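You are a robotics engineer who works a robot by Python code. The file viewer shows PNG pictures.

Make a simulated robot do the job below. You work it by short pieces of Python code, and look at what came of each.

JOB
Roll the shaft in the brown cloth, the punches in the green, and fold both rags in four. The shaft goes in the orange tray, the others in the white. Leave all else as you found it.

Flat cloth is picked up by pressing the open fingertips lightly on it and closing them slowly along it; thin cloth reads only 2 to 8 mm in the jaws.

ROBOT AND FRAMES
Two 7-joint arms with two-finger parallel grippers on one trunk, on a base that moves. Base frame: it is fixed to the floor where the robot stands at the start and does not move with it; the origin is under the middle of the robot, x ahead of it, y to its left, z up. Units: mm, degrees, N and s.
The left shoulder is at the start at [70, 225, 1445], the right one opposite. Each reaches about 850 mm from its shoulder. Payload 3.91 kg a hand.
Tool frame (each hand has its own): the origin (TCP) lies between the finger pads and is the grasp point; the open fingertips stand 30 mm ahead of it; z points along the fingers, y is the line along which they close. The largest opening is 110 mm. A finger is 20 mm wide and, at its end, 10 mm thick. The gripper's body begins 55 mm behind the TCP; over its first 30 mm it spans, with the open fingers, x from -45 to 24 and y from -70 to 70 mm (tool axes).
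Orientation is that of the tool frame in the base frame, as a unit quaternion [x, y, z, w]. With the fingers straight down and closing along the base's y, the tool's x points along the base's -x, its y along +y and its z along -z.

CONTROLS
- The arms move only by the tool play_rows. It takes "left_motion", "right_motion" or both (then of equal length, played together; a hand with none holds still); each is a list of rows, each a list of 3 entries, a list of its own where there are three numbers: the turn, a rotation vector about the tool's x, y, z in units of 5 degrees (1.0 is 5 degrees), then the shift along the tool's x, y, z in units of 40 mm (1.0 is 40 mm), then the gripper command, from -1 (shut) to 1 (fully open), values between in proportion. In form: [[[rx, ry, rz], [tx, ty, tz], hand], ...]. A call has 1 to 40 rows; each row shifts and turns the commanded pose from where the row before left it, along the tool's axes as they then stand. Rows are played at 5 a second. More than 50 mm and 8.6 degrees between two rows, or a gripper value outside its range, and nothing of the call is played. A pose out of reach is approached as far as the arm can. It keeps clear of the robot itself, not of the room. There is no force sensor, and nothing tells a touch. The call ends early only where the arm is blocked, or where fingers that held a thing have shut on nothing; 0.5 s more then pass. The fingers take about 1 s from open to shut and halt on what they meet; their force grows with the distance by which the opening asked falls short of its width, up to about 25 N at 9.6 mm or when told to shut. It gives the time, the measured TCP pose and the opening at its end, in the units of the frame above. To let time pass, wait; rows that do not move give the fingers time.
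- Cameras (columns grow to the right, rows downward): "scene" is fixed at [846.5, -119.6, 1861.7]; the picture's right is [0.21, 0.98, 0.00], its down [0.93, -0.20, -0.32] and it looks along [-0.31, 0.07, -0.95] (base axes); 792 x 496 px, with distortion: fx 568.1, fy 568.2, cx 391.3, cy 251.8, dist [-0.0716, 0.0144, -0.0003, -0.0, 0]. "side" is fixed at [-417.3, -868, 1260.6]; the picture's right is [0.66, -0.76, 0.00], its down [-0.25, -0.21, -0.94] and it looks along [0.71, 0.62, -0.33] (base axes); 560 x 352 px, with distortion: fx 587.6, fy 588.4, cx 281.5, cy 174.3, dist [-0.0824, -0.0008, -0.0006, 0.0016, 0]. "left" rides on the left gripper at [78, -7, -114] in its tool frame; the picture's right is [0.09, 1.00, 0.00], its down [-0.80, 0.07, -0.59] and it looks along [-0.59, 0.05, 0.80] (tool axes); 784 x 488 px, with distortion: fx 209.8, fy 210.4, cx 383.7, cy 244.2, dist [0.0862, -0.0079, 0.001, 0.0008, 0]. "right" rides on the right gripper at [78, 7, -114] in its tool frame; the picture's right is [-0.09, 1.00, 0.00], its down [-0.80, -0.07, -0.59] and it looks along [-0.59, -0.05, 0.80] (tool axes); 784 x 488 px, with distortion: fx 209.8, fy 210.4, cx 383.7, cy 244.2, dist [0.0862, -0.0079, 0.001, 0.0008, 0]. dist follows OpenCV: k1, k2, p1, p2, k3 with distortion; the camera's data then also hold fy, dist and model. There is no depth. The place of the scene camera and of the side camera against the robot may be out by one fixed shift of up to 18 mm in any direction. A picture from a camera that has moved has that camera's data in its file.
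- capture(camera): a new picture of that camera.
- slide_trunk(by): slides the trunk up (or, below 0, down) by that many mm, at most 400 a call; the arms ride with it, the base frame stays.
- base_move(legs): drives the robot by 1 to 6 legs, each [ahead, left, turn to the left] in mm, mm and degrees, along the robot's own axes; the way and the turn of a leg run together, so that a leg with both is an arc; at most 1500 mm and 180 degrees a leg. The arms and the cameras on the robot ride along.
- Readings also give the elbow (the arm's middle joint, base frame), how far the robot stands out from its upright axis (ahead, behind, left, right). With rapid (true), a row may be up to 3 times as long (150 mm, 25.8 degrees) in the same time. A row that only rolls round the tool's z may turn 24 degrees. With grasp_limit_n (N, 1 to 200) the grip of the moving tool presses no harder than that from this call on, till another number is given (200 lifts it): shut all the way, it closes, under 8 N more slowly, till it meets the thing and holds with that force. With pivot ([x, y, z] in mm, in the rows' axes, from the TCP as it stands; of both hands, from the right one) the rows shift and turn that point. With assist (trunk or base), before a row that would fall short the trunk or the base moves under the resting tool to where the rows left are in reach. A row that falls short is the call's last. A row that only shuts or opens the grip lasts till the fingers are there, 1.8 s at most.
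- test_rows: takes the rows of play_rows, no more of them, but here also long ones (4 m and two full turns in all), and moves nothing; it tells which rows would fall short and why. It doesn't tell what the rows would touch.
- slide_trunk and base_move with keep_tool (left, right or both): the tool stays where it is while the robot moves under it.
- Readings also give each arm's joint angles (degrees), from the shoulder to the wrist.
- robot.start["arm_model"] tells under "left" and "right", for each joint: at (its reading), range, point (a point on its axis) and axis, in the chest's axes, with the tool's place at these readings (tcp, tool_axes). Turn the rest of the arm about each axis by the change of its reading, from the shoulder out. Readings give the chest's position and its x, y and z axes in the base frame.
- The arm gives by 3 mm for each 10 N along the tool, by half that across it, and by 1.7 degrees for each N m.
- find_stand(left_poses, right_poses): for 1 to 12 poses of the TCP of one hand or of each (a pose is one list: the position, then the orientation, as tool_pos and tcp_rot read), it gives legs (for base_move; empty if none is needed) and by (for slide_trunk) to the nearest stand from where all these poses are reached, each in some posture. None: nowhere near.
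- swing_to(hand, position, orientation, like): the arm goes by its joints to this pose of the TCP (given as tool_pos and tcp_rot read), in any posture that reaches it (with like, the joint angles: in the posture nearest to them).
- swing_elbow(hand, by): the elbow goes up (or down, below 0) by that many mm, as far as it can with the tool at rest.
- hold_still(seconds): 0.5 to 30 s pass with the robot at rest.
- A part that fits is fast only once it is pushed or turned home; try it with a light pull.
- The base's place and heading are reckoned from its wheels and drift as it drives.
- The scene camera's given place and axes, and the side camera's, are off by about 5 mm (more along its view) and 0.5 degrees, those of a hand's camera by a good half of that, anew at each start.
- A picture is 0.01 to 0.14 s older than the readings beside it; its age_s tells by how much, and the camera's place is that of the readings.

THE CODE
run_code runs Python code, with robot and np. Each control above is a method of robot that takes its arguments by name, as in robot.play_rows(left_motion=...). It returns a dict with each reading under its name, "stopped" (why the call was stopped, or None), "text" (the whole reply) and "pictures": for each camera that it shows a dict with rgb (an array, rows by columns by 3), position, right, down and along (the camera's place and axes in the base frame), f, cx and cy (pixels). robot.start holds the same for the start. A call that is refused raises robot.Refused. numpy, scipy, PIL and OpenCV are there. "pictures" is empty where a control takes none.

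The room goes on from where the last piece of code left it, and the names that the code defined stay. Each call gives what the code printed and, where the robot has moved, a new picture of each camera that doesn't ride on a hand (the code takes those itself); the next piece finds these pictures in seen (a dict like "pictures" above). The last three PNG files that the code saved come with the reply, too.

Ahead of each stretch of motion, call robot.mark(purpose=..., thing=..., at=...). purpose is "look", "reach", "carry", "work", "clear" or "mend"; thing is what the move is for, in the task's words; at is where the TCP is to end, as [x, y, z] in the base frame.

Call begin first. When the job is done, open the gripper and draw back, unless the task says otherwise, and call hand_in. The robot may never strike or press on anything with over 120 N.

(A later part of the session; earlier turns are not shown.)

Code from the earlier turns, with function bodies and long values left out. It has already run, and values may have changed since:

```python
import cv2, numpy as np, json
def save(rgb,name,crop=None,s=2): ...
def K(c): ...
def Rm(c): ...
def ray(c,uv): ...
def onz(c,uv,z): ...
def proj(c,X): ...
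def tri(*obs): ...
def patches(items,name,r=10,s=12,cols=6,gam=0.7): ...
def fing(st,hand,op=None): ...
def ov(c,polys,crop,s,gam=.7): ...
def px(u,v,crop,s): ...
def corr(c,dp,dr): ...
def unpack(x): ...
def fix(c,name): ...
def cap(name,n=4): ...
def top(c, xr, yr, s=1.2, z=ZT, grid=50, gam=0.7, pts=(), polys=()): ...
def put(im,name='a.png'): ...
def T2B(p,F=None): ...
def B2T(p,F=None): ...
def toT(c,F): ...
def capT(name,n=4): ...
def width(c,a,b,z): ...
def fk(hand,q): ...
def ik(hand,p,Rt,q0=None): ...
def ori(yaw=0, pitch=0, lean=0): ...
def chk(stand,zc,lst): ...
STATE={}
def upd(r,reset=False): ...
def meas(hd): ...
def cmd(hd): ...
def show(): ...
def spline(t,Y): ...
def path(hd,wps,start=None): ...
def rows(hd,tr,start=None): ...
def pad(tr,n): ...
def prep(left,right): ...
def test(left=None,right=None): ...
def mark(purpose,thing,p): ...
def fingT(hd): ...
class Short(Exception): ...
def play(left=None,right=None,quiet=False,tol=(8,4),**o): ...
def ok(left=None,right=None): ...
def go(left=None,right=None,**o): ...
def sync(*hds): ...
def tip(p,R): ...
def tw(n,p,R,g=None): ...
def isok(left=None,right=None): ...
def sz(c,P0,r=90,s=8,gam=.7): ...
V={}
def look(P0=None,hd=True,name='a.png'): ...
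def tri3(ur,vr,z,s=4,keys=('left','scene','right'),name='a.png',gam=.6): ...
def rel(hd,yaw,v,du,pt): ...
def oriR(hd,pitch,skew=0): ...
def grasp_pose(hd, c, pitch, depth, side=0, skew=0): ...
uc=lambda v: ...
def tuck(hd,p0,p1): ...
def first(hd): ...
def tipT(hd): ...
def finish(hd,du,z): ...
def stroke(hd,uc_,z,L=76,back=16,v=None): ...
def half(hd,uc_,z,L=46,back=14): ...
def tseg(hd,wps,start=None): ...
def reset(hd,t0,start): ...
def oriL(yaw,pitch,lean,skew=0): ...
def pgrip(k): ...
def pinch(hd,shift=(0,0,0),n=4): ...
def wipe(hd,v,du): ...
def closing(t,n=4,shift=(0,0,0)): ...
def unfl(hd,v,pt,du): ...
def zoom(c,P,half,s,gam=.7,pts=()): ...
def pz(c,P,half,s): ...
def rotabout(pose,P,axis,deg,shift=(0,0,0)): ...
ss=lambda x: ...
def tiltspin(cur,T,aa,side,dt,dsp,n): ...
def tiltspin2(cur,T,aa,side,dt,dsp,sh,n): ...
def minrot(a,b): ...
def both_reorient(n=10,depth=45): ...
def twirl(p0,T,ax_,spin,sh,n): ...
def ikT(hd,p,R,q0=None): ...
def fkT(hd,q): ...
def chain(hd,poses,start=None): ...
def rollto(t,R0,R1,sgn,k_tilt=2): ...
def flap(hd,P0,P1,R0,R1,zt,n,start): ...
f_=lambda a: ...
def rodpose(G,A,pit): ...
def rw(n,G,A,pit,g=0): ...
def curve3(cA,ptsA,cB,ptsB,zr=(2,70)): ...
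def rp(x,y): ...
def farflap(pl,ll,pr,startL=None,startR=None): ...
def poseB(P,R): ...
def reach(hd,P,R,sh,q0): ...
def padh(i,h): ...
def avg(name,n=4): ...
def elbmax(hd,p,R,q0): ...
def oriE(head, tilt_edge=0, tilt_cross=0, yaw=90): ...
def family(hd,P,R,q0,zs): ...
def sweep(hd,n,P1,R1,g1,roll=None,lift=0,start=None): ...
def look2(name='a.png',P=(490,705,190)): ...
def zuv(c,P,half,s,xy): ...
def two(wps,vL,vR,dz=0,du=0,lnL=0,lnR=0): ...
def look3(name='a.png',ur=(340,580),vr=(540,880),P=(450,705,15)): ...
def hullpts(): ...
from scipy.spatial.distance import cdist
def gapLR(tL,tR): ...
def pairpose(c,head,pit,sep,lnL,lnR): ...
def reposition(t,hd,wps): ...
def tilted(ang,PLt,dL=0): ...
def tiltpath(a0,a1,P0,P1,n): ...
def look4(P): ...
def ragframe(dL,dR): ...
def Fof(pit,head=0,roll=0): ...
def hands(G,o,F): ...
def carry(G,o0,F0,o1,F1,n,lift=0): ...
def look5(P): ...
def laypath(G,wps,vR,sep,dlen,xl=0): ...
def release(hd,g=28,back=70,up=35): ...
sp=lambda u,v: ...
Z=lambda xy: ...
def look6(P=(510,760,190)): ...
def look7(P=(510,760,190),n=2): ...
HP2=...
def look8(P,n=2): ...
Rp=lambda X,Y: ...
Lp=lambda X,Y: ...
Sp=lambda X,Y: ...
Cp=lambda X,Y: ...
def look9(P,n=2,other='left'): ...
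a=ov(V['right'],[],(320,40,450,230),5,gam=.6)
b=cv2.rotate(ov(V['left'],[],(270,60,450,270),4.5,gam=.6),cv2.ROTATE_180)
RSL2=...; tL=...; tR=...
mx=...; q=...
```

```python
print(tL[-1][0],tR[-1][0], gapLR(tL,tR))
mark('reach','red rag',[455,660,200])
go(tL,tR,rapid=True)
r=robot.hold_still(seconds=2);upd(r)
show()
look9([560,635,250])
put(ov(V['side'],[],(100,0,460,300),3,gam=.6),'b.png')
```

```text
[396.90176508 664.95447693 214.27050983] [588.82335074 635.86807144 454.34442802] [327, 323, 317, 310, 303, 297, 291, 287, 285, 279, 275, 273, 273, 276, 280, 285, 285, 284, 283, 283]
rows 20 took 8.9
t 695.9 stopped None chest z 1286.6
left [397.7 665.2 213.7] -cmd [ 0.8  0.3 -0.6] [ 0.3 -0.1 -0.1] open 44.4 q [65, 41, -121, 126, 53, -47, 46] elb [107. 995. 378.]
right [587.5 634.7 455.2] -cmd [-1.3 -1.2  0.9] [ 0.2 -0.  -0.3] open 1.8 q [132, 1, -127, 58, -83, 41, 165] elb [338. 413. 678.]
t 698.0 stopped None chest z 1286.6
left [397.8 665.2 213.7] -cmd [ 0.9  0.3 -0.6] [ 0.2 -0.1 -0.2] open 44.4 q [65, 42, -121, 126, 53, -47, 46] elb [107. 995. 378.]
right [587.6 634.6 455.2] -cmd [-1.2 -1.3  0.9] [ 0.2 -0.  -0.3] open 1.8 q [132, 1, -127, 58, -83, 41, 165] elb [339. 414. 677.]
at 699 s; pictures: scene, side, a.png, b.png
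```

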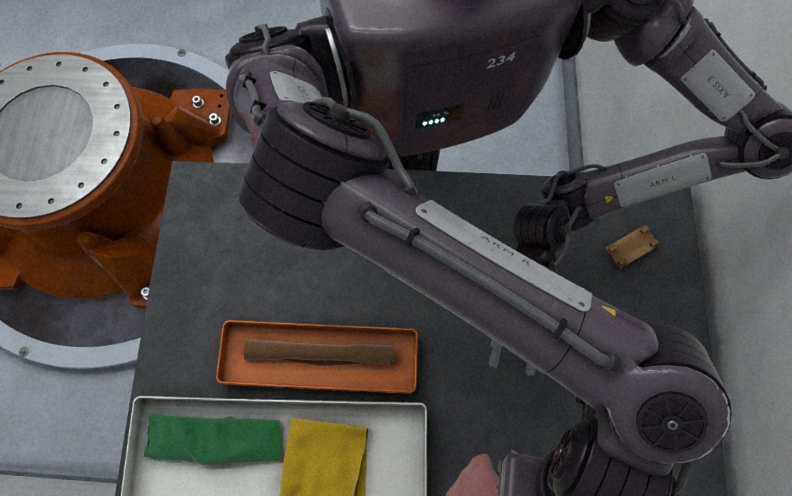

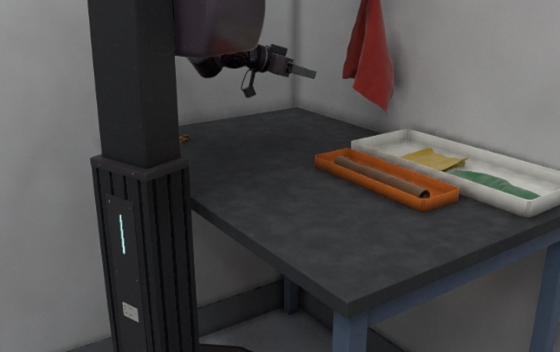

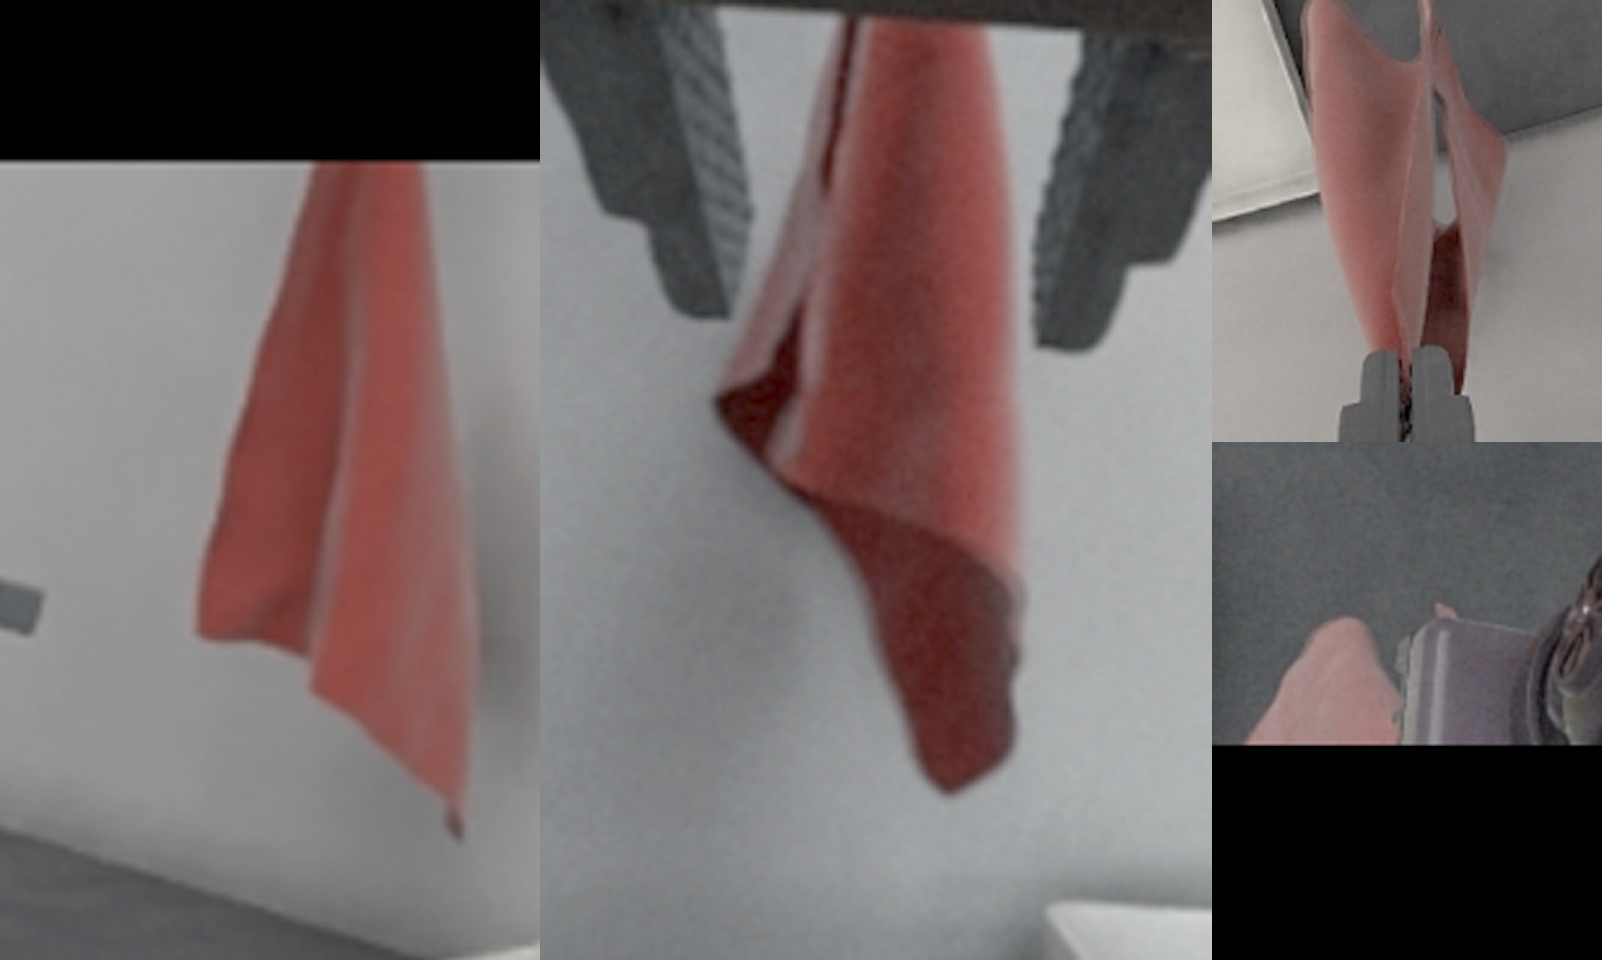

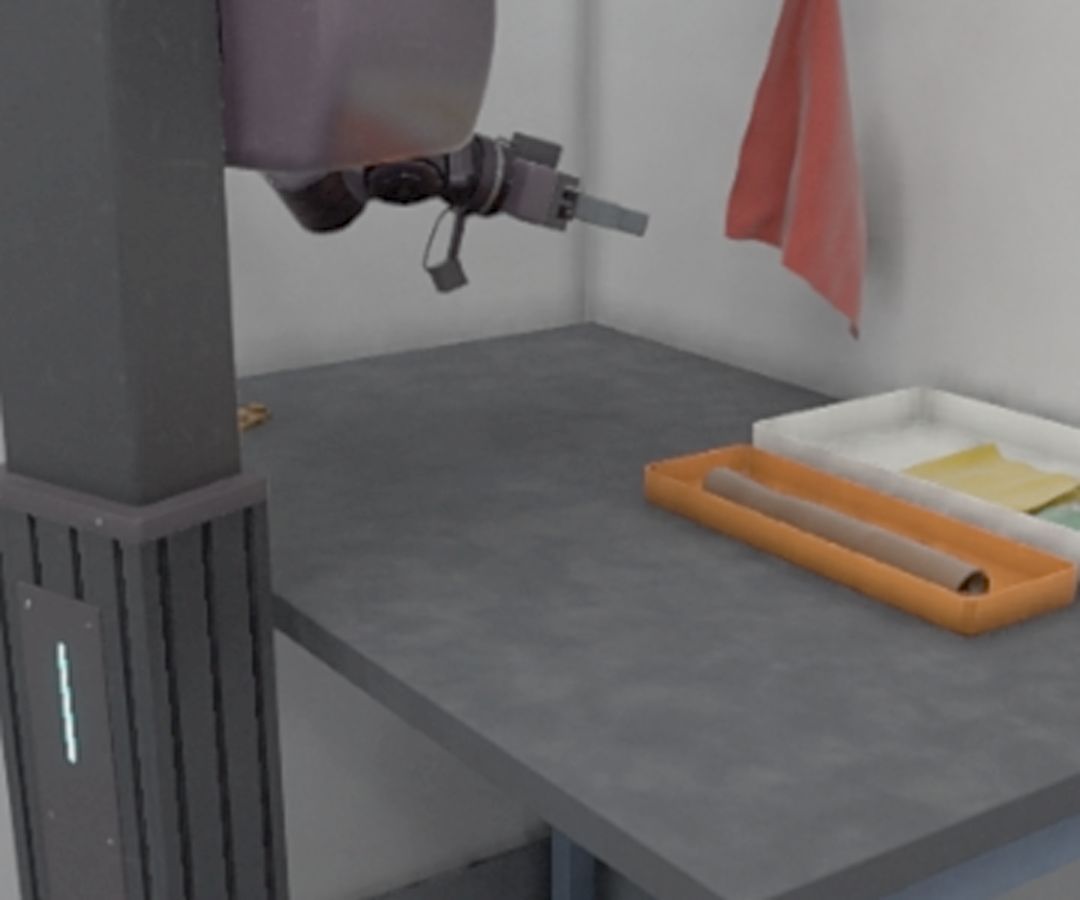

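```python
for k in('side','right','left','scene'): V[k]=capT(k,6)
a=ov(V['right'],[],(330,50,440,230),6,gam=.6)
b=cv2.rotate(ov(V['left'],[],(354,130,444,280),7.2,gam=.6),cv2.ROTATE_180)
put(np.hstack([padh(a,1080),padh(b,1080)]),'a.png')
put(ov(V['side'],[],(330,0,410,120),9,gam=.6),'b.png')
put(ov(V['right'],[],(200,0,560,300),3,gam=.6),'c.png')
print(V['left']['position'],V['right']['position'],V['side']['position'])
```

```text
[267.63056798 682.33784626 176.70931302] [489.53983241 654.71452299 550.26348787] [-502.84398411 -565.27833231  460.33697188]
at 702 s; pictures: a.png, b.png, c.png
```

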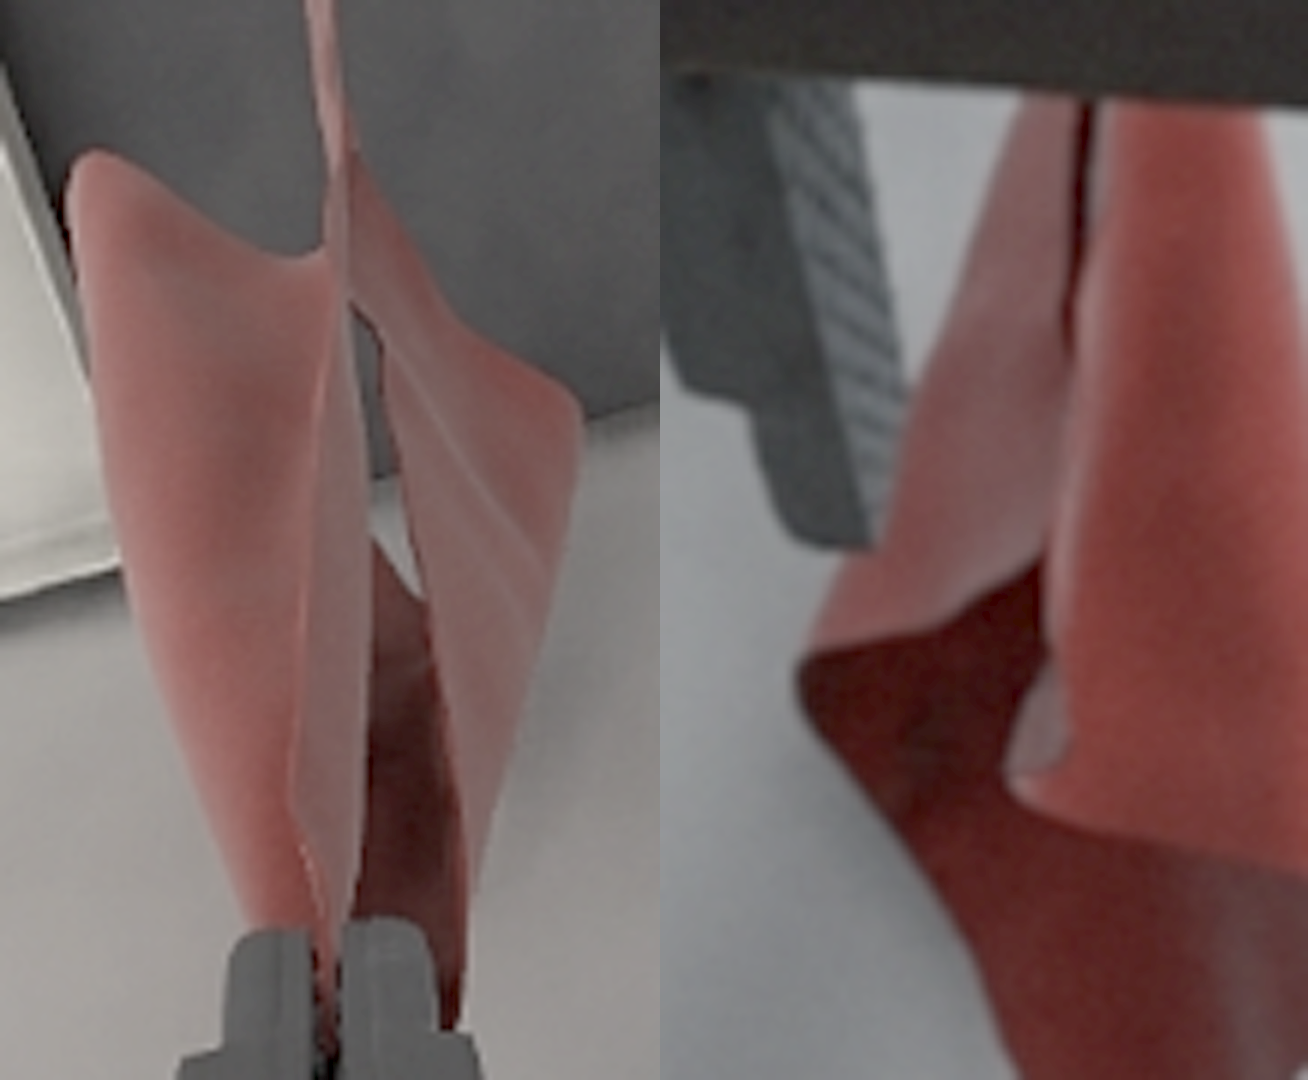

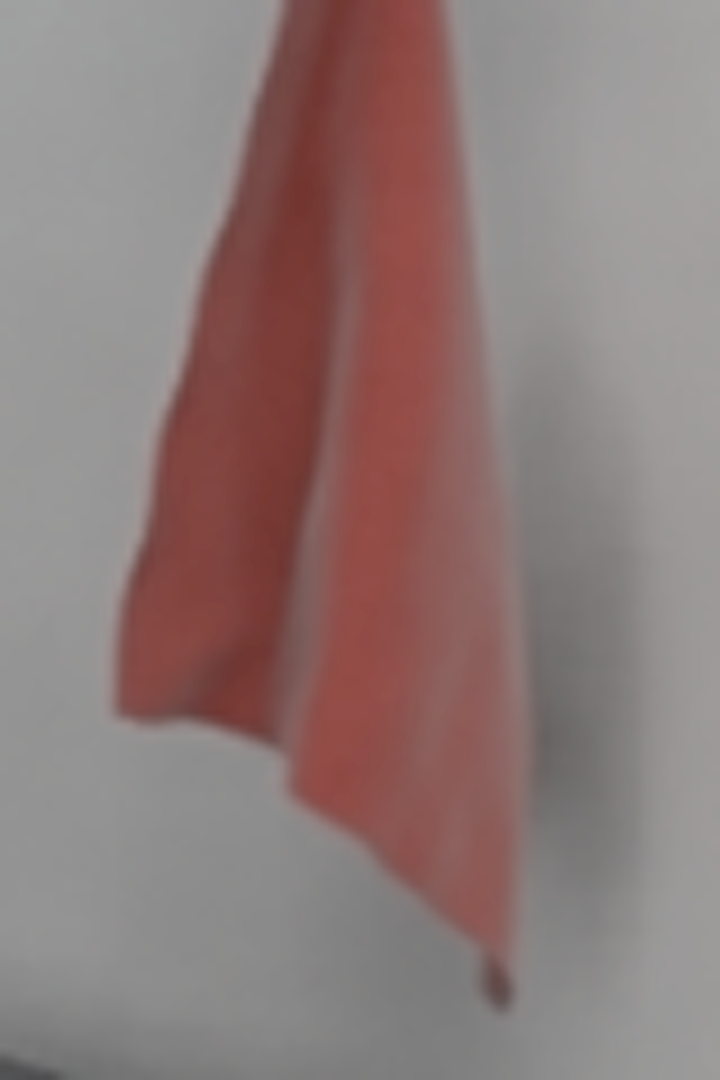

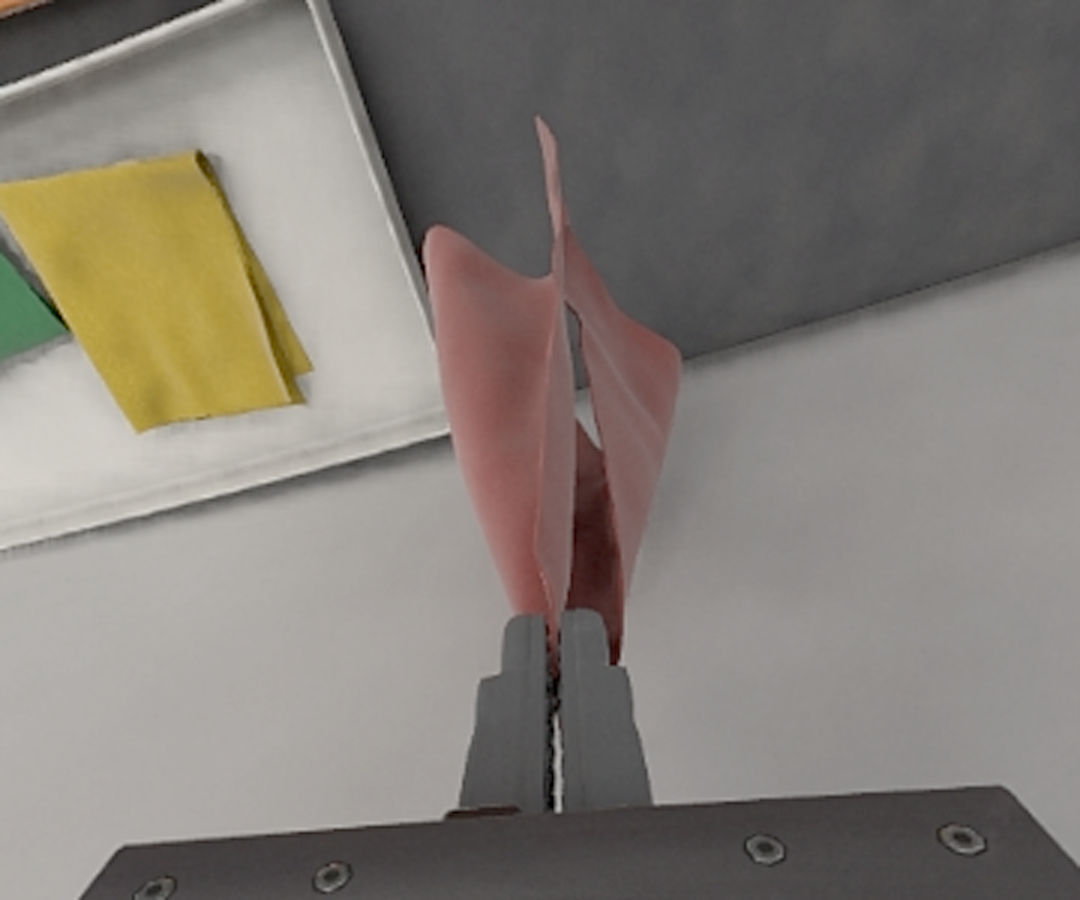

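```python
def uvR(x,y): return (330+(x+.5)/6-.5,50+(y+.5)/6-.5)
def uvL(x,y): return (444-((x-660)+.5)/7.2-.5,280-(y+.5)/7.2-.5)
def uvS(x,y): return (330+(x+.5)/9-.5,(y+.5)/9-.5)
def uvC(x,y): return (200+(x+.5)/3-.5,(y+.5)/3-.5)
Rr=V['right'];Ll=V['left'];Ss=V['side']
print('R corner',tri((Rr,uvC(538,116)),(Ss,uvS(115,715))))
for p in [(1045,640),(1005,775),(1040,555),(1045,590)]:
    print(p,tri((Rr,uvC(538,116)),(Ll,uvL(*p))), tri((Ss,uvS(115,715)),(Ll,uvL(*p))))
print('Q?',tri((Rr,uvR(352,148)),(Ll,uvL(1040,555))),tri((Rr,uvR(352,300)),(Ll,uvL(1040,555))))
print('bulge L',tri((Rr,uvR(582,410)),(Ll,uvL(800,680))))
print('bottom',tri((Ss,uvS(505,1008)),(Rr,uvR(372,540))))
print('valley',tri((Rr,uvR(320,258)),(Ll,uvL(1005,775))),tri((Rr,uvR(90,155)),(Ll,uvL(1005,775))))
print('E1',curve3(Rr,[uvR(*p) for p in[(352,300),(380,335),(400,430),(425,590),(465,830)]],Ll,[uvL(*p) for p in[(1040,555),(1060,420),(1062,320),(1078,100)]],zr=(150,420)))
print('low edge',curve3(Rr,[uvR(*p) for p in[(352,148),(400,230),(450,315),(520,360),(575,395)]],Ll,[uvL(*p) for p in[(1045,550),(1000,580),(930,625),(860,645),(800,665)]],zr=(120,300)))
```

```text
R corner (array([528.6, 648.9, 178.4]), [1.6, 1.6])
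(1045, 640) (array([525.8, 652. , 195.4]), [1.9, 1.9]) (array([530.2, 651.1, 187. ]), [9.0, 9.0])
(1005, 775) (array([528.1, 654. , 174.1]), [4.1, 4.1]) (array([538.1, 657.4, 175.1]), [1.2, 1.2])
(1040, 555) (array([524.5, 653.2, 208.9]), [2.9, 2.9]) (array([527.3, 651.3, 193.9]), [15.9, 15.9])
(1045, 590) (array([525. , 652.5, 203.3]), [2.3, 2.3]) (array([528.3, 650.8, 191.1]), [13.0, 13.0])
Q? (array([555.2, 653.6, 212.7]), [0.6, 0.6]) (array([579.2, 649.8, 215.7]), [0.8, 0.8])
bulge L (array([622.6, 698.6, 189.3]), [2.0, 2.0])
bottom (array([690. , 638.6,  68.4]), [0.1, 0.1])
valley (array([580.9, 647.8, 173.6]), [5.4, 5.4]) (array([551.6, 626.1, 178. ]), [30.0, 30.0])
E1 [[5.720e+02 6.494e+02 2.422e+02 3.000e-01]
 [5.598e+02 6.540e+02 3.085e+02 3.000e-01]
 [5.721e+02 6.548e+02 3.138e+02 1.500e+00]
 [5.942e+02 6.546e+02 3.238e+02 2.600e+00]
 [6.324e+02 6.546e+02 3.410e+02 4.300e+00]]
low edge [[5.553e+02 6.542e+02 2.122e+02 1.000e-01]
 [5.718e+02 6.616e+02 2.072e+02 2.000e-01]
 [5.912e+02 6.703e+02 2.012e+02 0.000e+00]
 [6.058e+02 6.858e+02 1.960e+02 0.000e+00]
 [6.178e+02 6.987e+02 1.922e+02 1.200e+00]]
at 702 s; pictures: none, as the robot has not moved
```

```python
def onv(c,uv,v):
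    d=ray(c,uv)[0];o=np.array(c['position'],float);return (o+d*(v-o[1])/d[1]).round(1)
print([onv(Ss,uvS(*p),650) for p in[(115,715),(118,620),(148,530),(160,440),(195,330)]])
RQ=oriL(-90,0,-73,100);print(RQ.round(2))
tL=path('left',[tw(7,[515,686,238],RQ,42),tw(3,[539,689,231.5],RQ,42),tw(5,[543,663,230.5],RQ,42)])
test(tL,None)
p,R,g=tL[-1]
print(elbmax('left',p,R,np.array(STATE['left_joints'],float)) if 'left_joints' in STATE else [k for k in STATE])
print(gapLR(tL,[(*cmd('right'),0)]))
```

```text
[array([531.6, 650. , 178. ]), array([531.8, 650. , 206.6]), array([542.6, 650. , 232.6]), array([546.3, 650. , 259.1]), array([558.7, 650. , 290.7])]
[[-0.29 -0.17  0.94]
 [-0.05  0.98  0.17]
 [-0.96 -0.   -0.29]]
left_motion 15 max step 17.0 mm 3.9 deg
every row is in reach
['stopped', 't', 'left_tool_pos', 'left_tcp_rot', 'left_opening', 'left_joint angles', 'left_elbow', 'right_tool_pos', 'right_tcp_rot', 'right_opening', 'right_joint angles', 'right_elbow', 'trunk travel left (down, up)', 'robot x, y, heading', 'stands out', 'chest position', 'chest axes', 'arm_model', 'left hand out of reach, approached as far as the arm can', "left joints allow a turn about the tool's z of", "right joints allow a turn about the tool's z of"]
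[277, 267, 256, 244, 234, 222, 216, 213, 213, 214, 213, 213, 213, 212, 212]
at 702 s; pictures: scene, side
```

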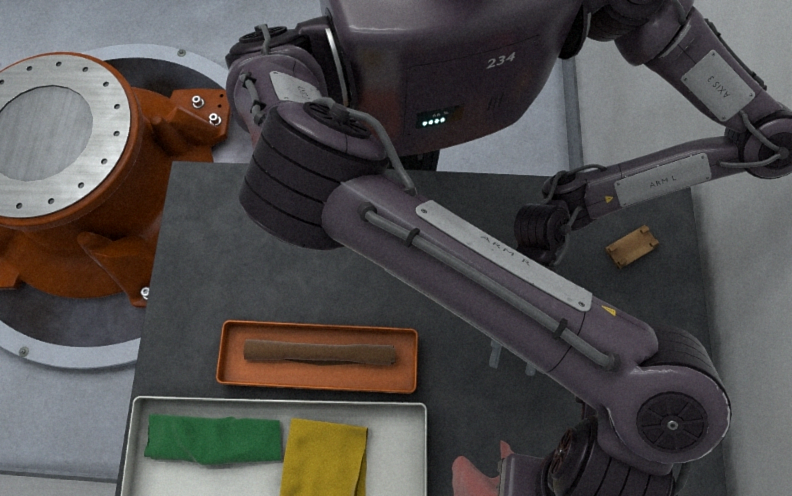

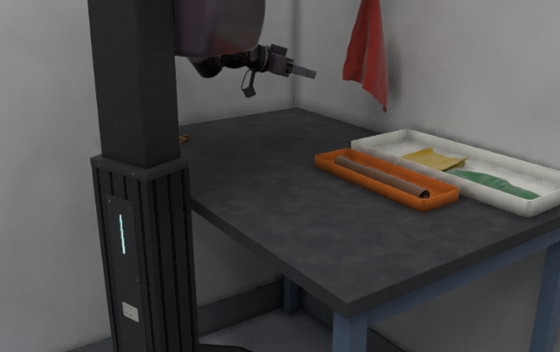

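```python
for k in('side','right','left'): V[k]=capT(k,5)
a=ov(V['right'],[],(330,30,440,210),6,gam=.6)
b=cv2.rotate(ov(V['left'],[],(354,130,444,280),7.2,gam=.6),cv2.ROTATE_180)
put(np.hstack([padh(a,1080),padh(b,1080),ov(V['side'],[],(335,0,395,120),9,gam=.6)]),'a.png')
```

```text
at 702 s; pictures: a.png
```

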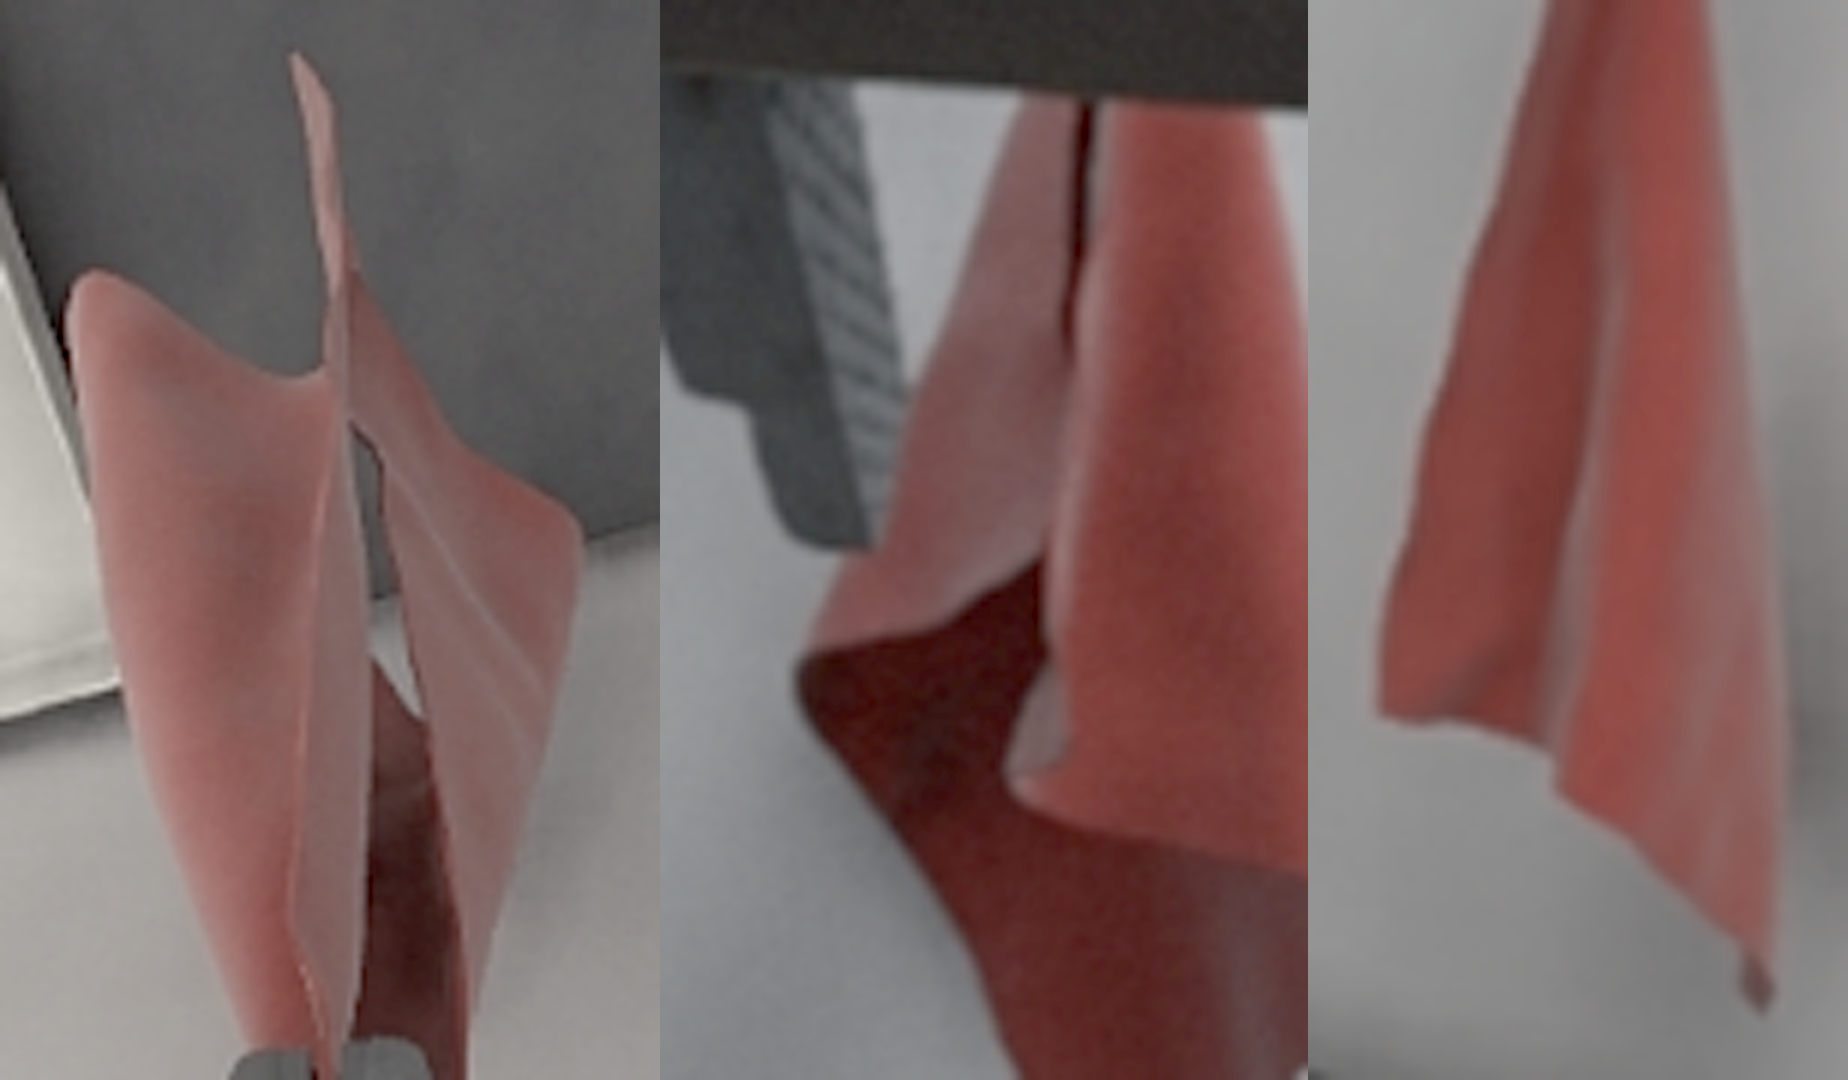

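```python
tL=path('left',[tw(7,[513,687,224],RQ,42),tw(3,[539,690,218],RQ,42),tw(5,[543,665,219],RQ,42)])
mark('reach','red rag',[547,664,225])
go(tL,None)
show()
def lookQ():
    for k in('side','right','left'): V[k]=capT(k,3)
    a=ov(V['right'],[],(320,10,450,190),5.5,gam=.6)
    b=cv2.rotate(ov(V['left'],[],(334,100,444,250),6.6,gam=.6),cv2.ROTATE_180)
    put(np.hstack([padh(a,990),padh(b,990),ov(V['side'],[],(330,0,395,110),9,gam=.6)]),'a.png')
lookQ()
```

```text
rows 15 took 7.5
t 705.5 stopped None chest z 1286.3
left [516.1 659.1 227.2] -cmd [ 1.3 -0.9 -0.6] [ 0.2  0.1 -0.1] open 41.4 q [62, 21, -106, 102, 54, -66, 48] elb [177. 917. 345.]
right [587.9 634.1 455.2] -cmd [-0.9 -1.7  0.9] [ 0.2 -0.  -0.3] open 1.8 q [132, 1, -127, 58, -83, 41, 165] elb [338. 413. 677.]
t 705.5 stopped None chest z 1286.3
left [516.1 659.1 227.2] -cmd [ 1.3 -0.9 -0.6] [ 0.2  0.1 -0.1] open 41.4 q [62, 21, -106, 102, 54, -66, 48] elb [177. 917. 345.]
right [587.9 634.1 455.2] -cmd [-0.9 -1.7  0.9] [ 0.2 -0.  -0.3] open 1.8 q [132, 1, -127, 58, -83, 41, 165] elb [338. 413. 677.]
at 706 s; pictures: scene, side
```

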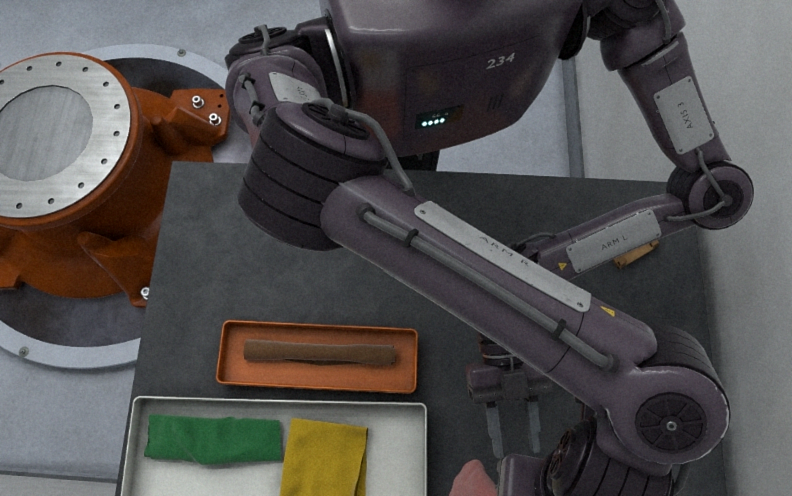

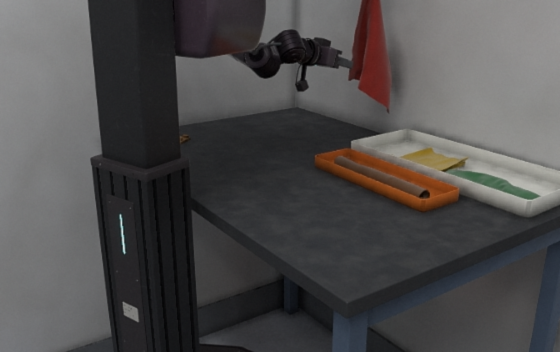

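```python
lookQ()
import os;print(os.getcwd())
```

```text
/workdir/runs/start0
at 706 s; pictures: none, as the robot has not moved
```

```python
def lookQ(new=True):
    if new:
        for k in('side','right','left'): V[k]=capT(k,3)
    a=ov(V['right'],[],(320,10,450,190),5,gam=.6)
    b=cv2.rotate(ov(V['left'],[],(334,100,444,250),6,gam=.6),cv2.ROTATE_180)
    put(np.hstack([padh(a,900),padh(b,900),padh(ov(V['side'],[],(330,0,395,110),8,gam=.6),900)]),'a.png')
lookQ()
```

```text
at 706 s; pictures: a.png
```

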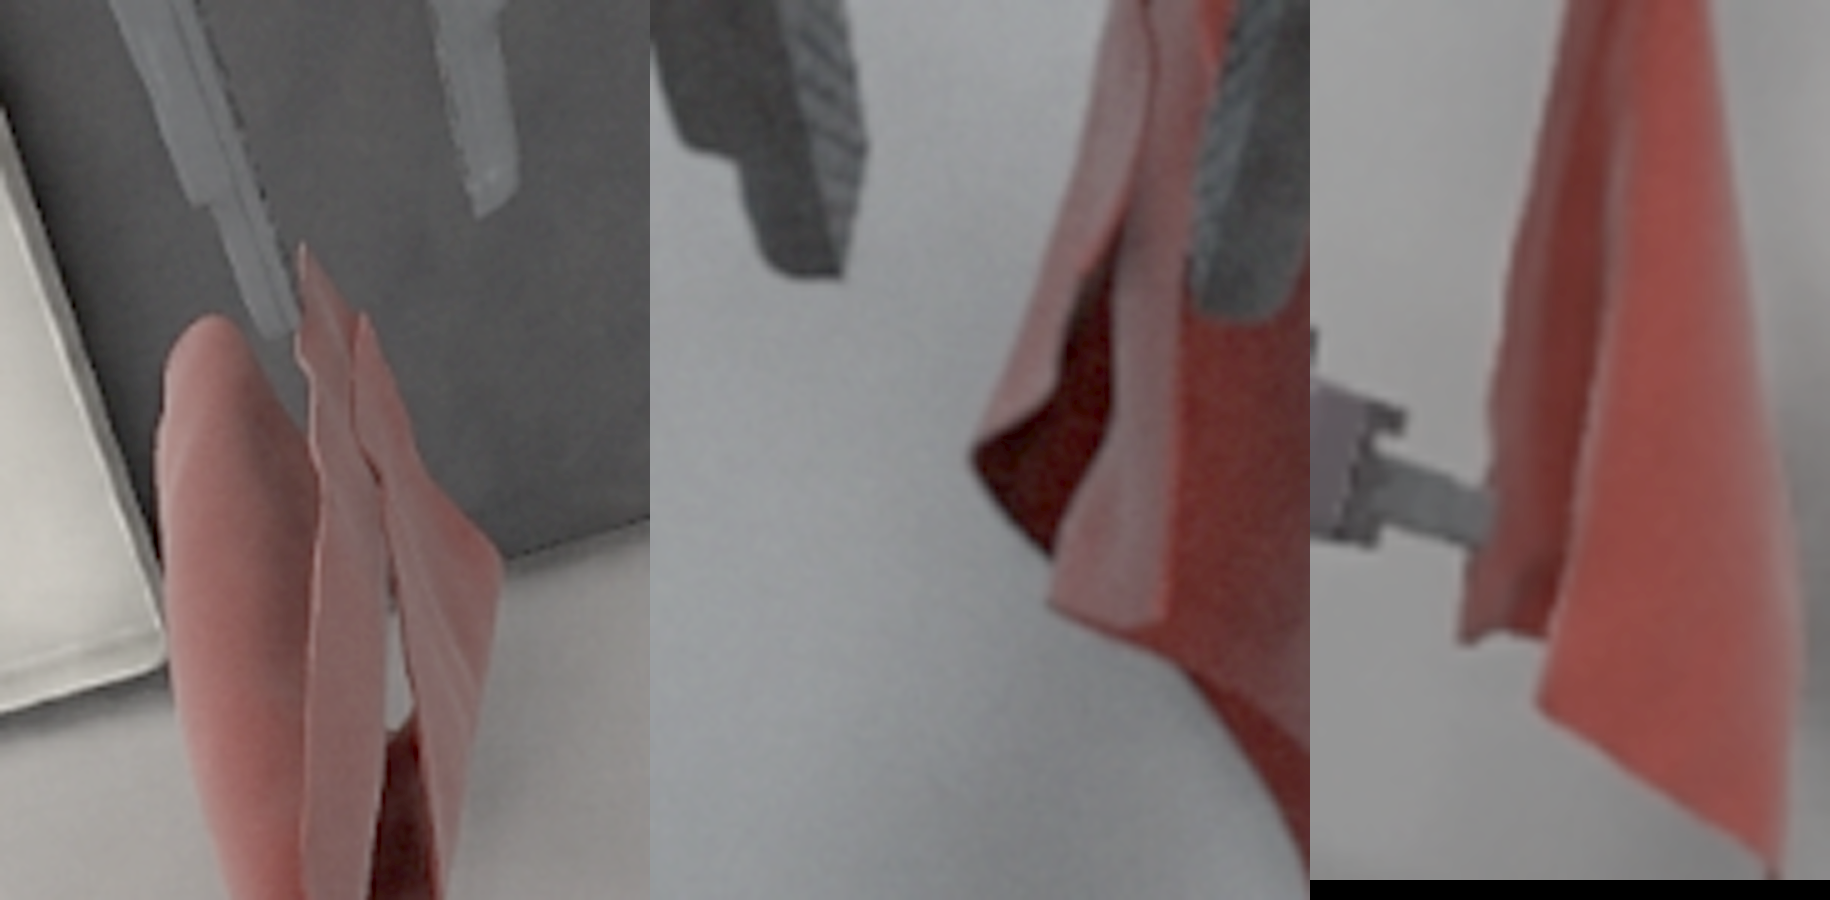

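```python
lookQ()
def uvR(x,y): return (320+(x+.5)/5-.5,10+(y+.5)/5-.5)
def uvL(x,y): return (444-((x-650)+.5)/6-.5,250-(y+.5)/6-.5)
def uvS(x,y): return (330+(x-1310+.5)/8-.5,(y+.5)/8-.5)
Rr=V['right'];Ll=V['left'];Ss=V['side']
print('R',tri((Rr,uvR(302,243)),(Ll,uvL(1047,603))),tri((Rr,uvR(302,243)),(Ss,uvS(1460,643))))
for p in[(1130,190),(1085,270),(1058,380)]: print('Q',p,tri((Rr,uvR(365,313)),(Ll,uvL(*p))))
print(tip('left'))
```

```text
R (array([544. , 651.8, 176. ]), [5.3, 5.3]) (array([546.6, 645.3, 174.4]), [1.8, 1.8])
Q (1130, 190) (array([553.1, 655.3, 225.3]), [4.0, 4.0])
Q (1085, 270) (array([554.8, 658.2, 214.6]), [1.2, 1.2])
Q (1058, 380) (array([557.3, 659.8, 200.7]), [0.2, 0.2])
Traceback (most recent call last):
  File "code301", line 8, in <module>
    print(tip('left'))
          ~~~^^^^^^^^
TypeError: tip() missing 1 required positional argument: 'R'
at 706 s; pictures: a.png
```

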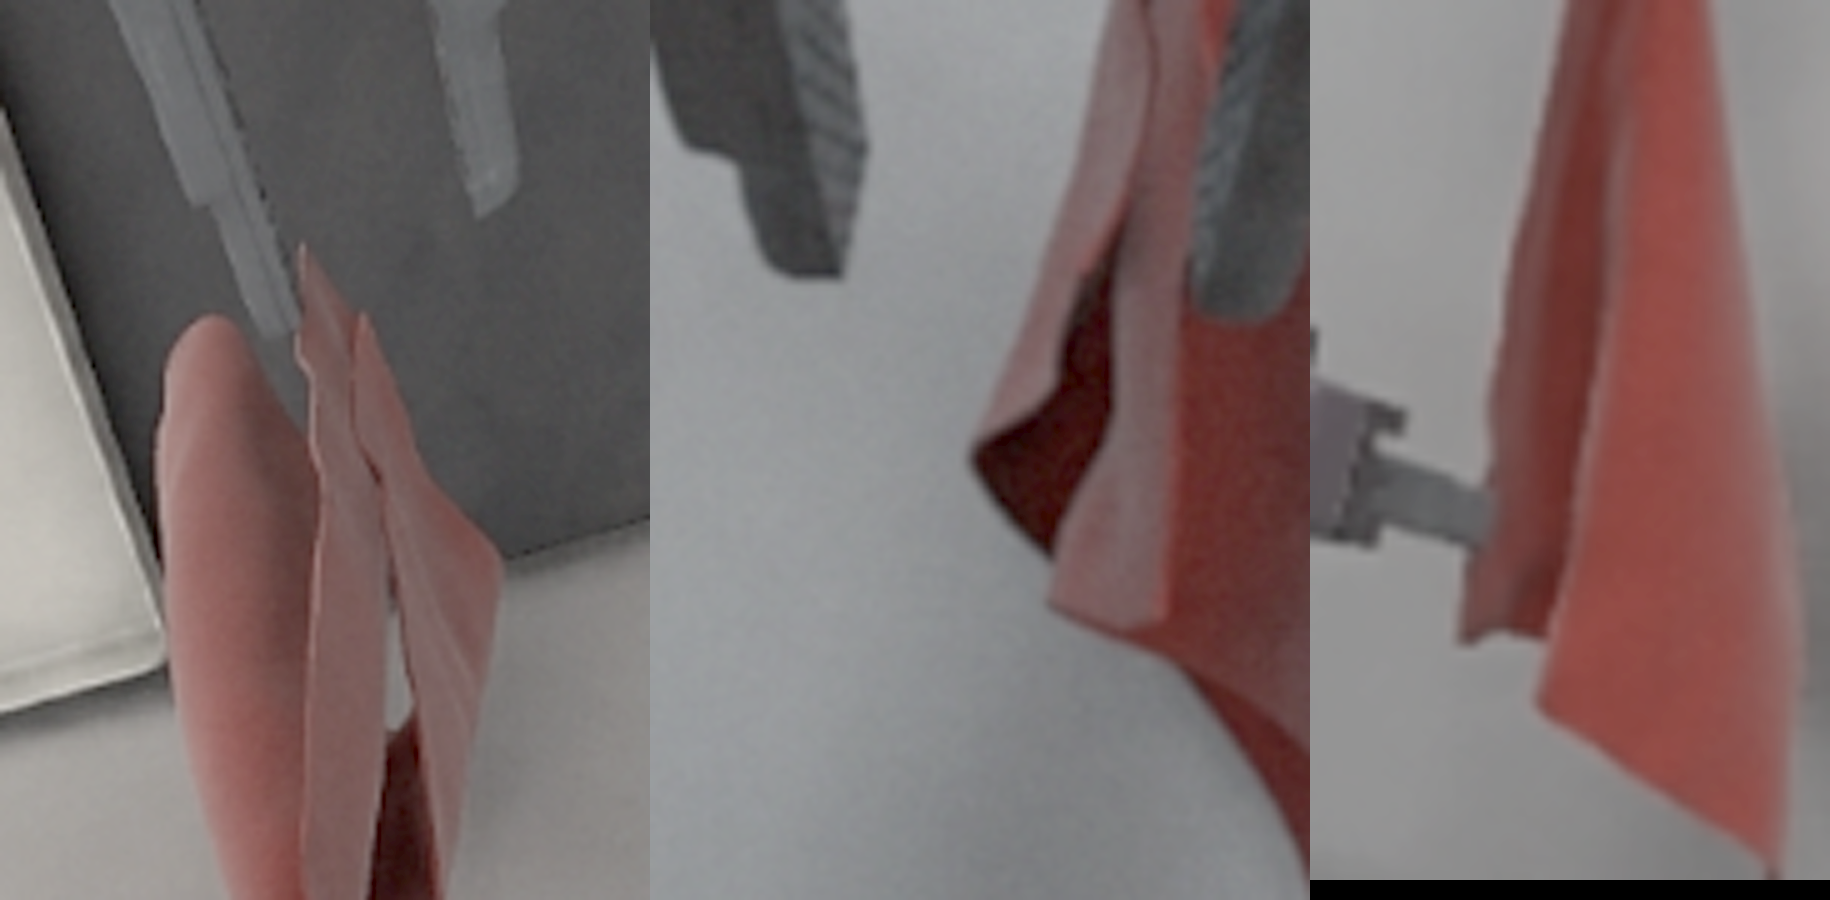

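```python
tL=path('left',[tw(3,[519,663,218],RQ,42),tw(3,[517,688,201],RQ,42),tw(5,[560,692,189],RQ,42),tw(5,[564,665,190],RQ,42),tw(5,[568,665,221],RQ,42)])
test(tL,None)
mark('mend','red rag',[568,665,221])
go(tL,None)
lookQ()
```

```text
left_motion 21 max step 13.8 mm 0.0 deg
every row is in reach
rows 21 took 5.2
t 710.7 stopped None chest z 1287.4
left [541.1 659.  228.7] -cmd [ 1.3 -1.1 -1.1] [ 0.1  0.1 -0. ] open 41.4 q [60, 20, -101, 98, 45, -64, 53] elb [178. 912. 341.]
right [588.  634.1 455.2] -cmd [-0.9 -1.8  0.9] [ 0.2 -0.  -0.3] open 1.8 q [132, 1, -127, 58, -82, 41, 165] elb [339. 413. 678.]
at 711 s; pictures: scene, side, a.png
```

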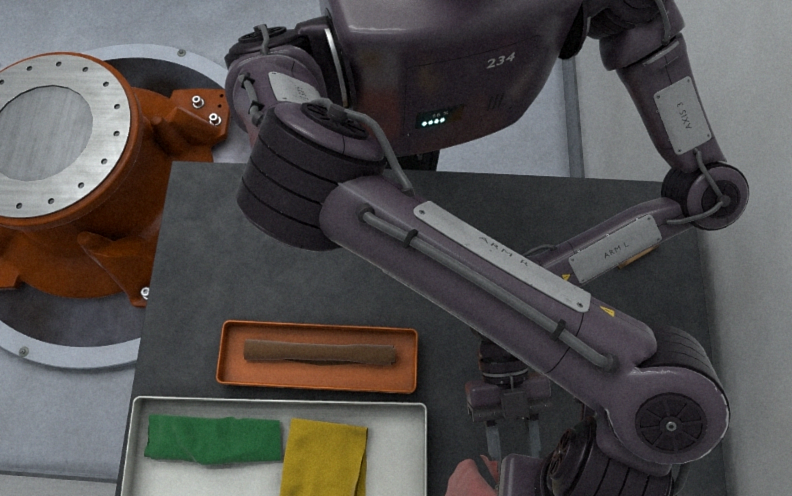

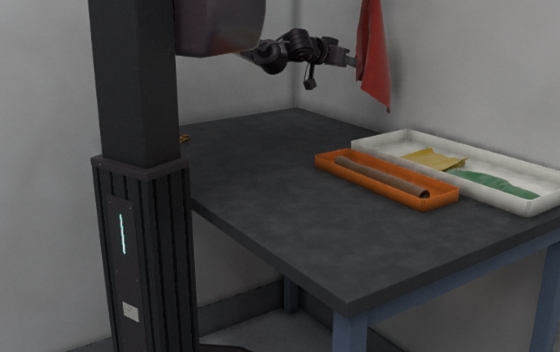

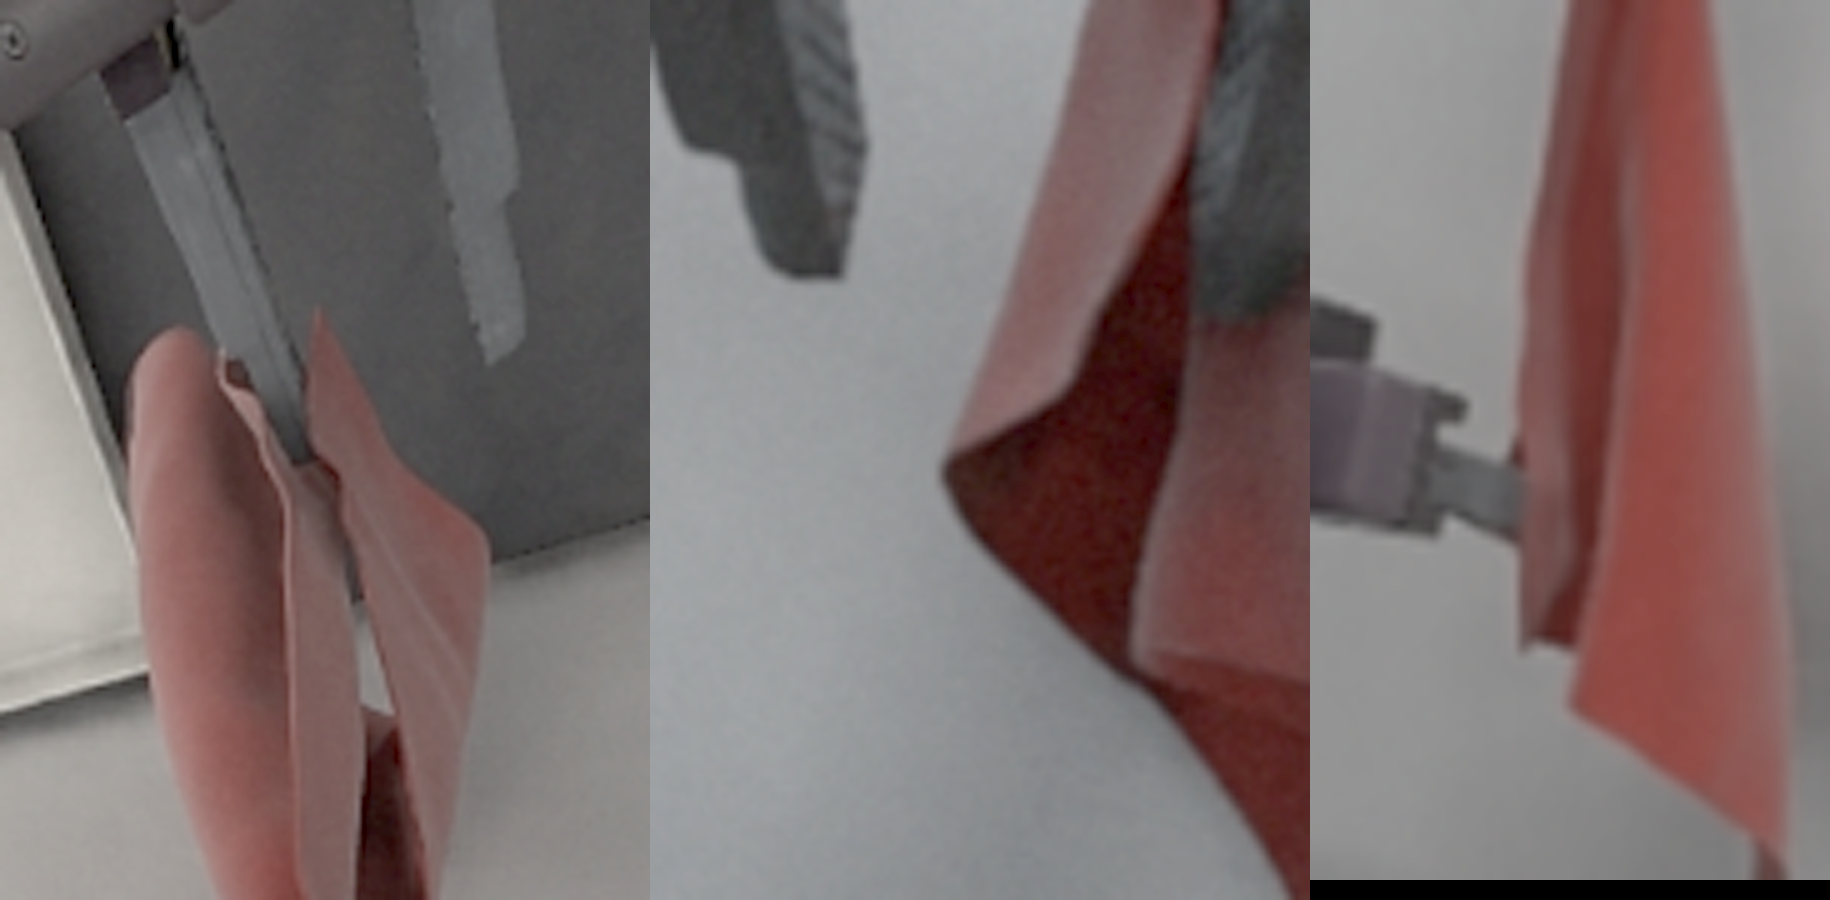

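```python
for k in('side','right','left'): V[k]=capT(k,5)
Rr=V['right'];Ll=V['left'];Ss=V['side']
a=ov(Rr,[],(350,50,430,130),11,gam=.6)
b=cv2.rotate(ov(Ll,[],(334,190,414,290),9,gam=.6),cv2.ROTATE_180)
put(np.hstack([padh(a,900),padh(b,900)]),'a.png')
p,R=meas('left');T0=p+30*R[:,2]
def inL(x): return (R.T@(np.array(x)-T0)).round(1)
o=curve3(Rr,[uvR(*q) for q in[(318,307),(345,360),(375,420),(400,460),(480,530)]],Ll,[uvL(*q) for q in[(1240,-60),(1215,50),(1175,150),(1110,290),(1070,390),(950,455)]],zr=(150,300))
print(o);print([inL(x[:3]) for x in o])
```

```text
[[5.516e+02 6.483e+02 2.110e+02 1.000e-01]
 [5.640e+02 6.527e+02 2.055e+02 1.000e-01]
 [5.793e+02 6.580e+02 2.000e+02 3.000e-01]
 [5.901e+02 6.632e+02 1.988e+02 2.000e-01]
 [6.148e+02 6.839e+02 1.922e+02 2.800e+00]]
[array([ 14.4, -12.4, -16.7]), array([ 15.8, -10.2,  -2.7]), array([16.4, -7.6, 14.2]), array([14.2, -4.4, 25.6]), array([12.3, 11.7, 54.3])]
at 711 s; pictures: a.png
```

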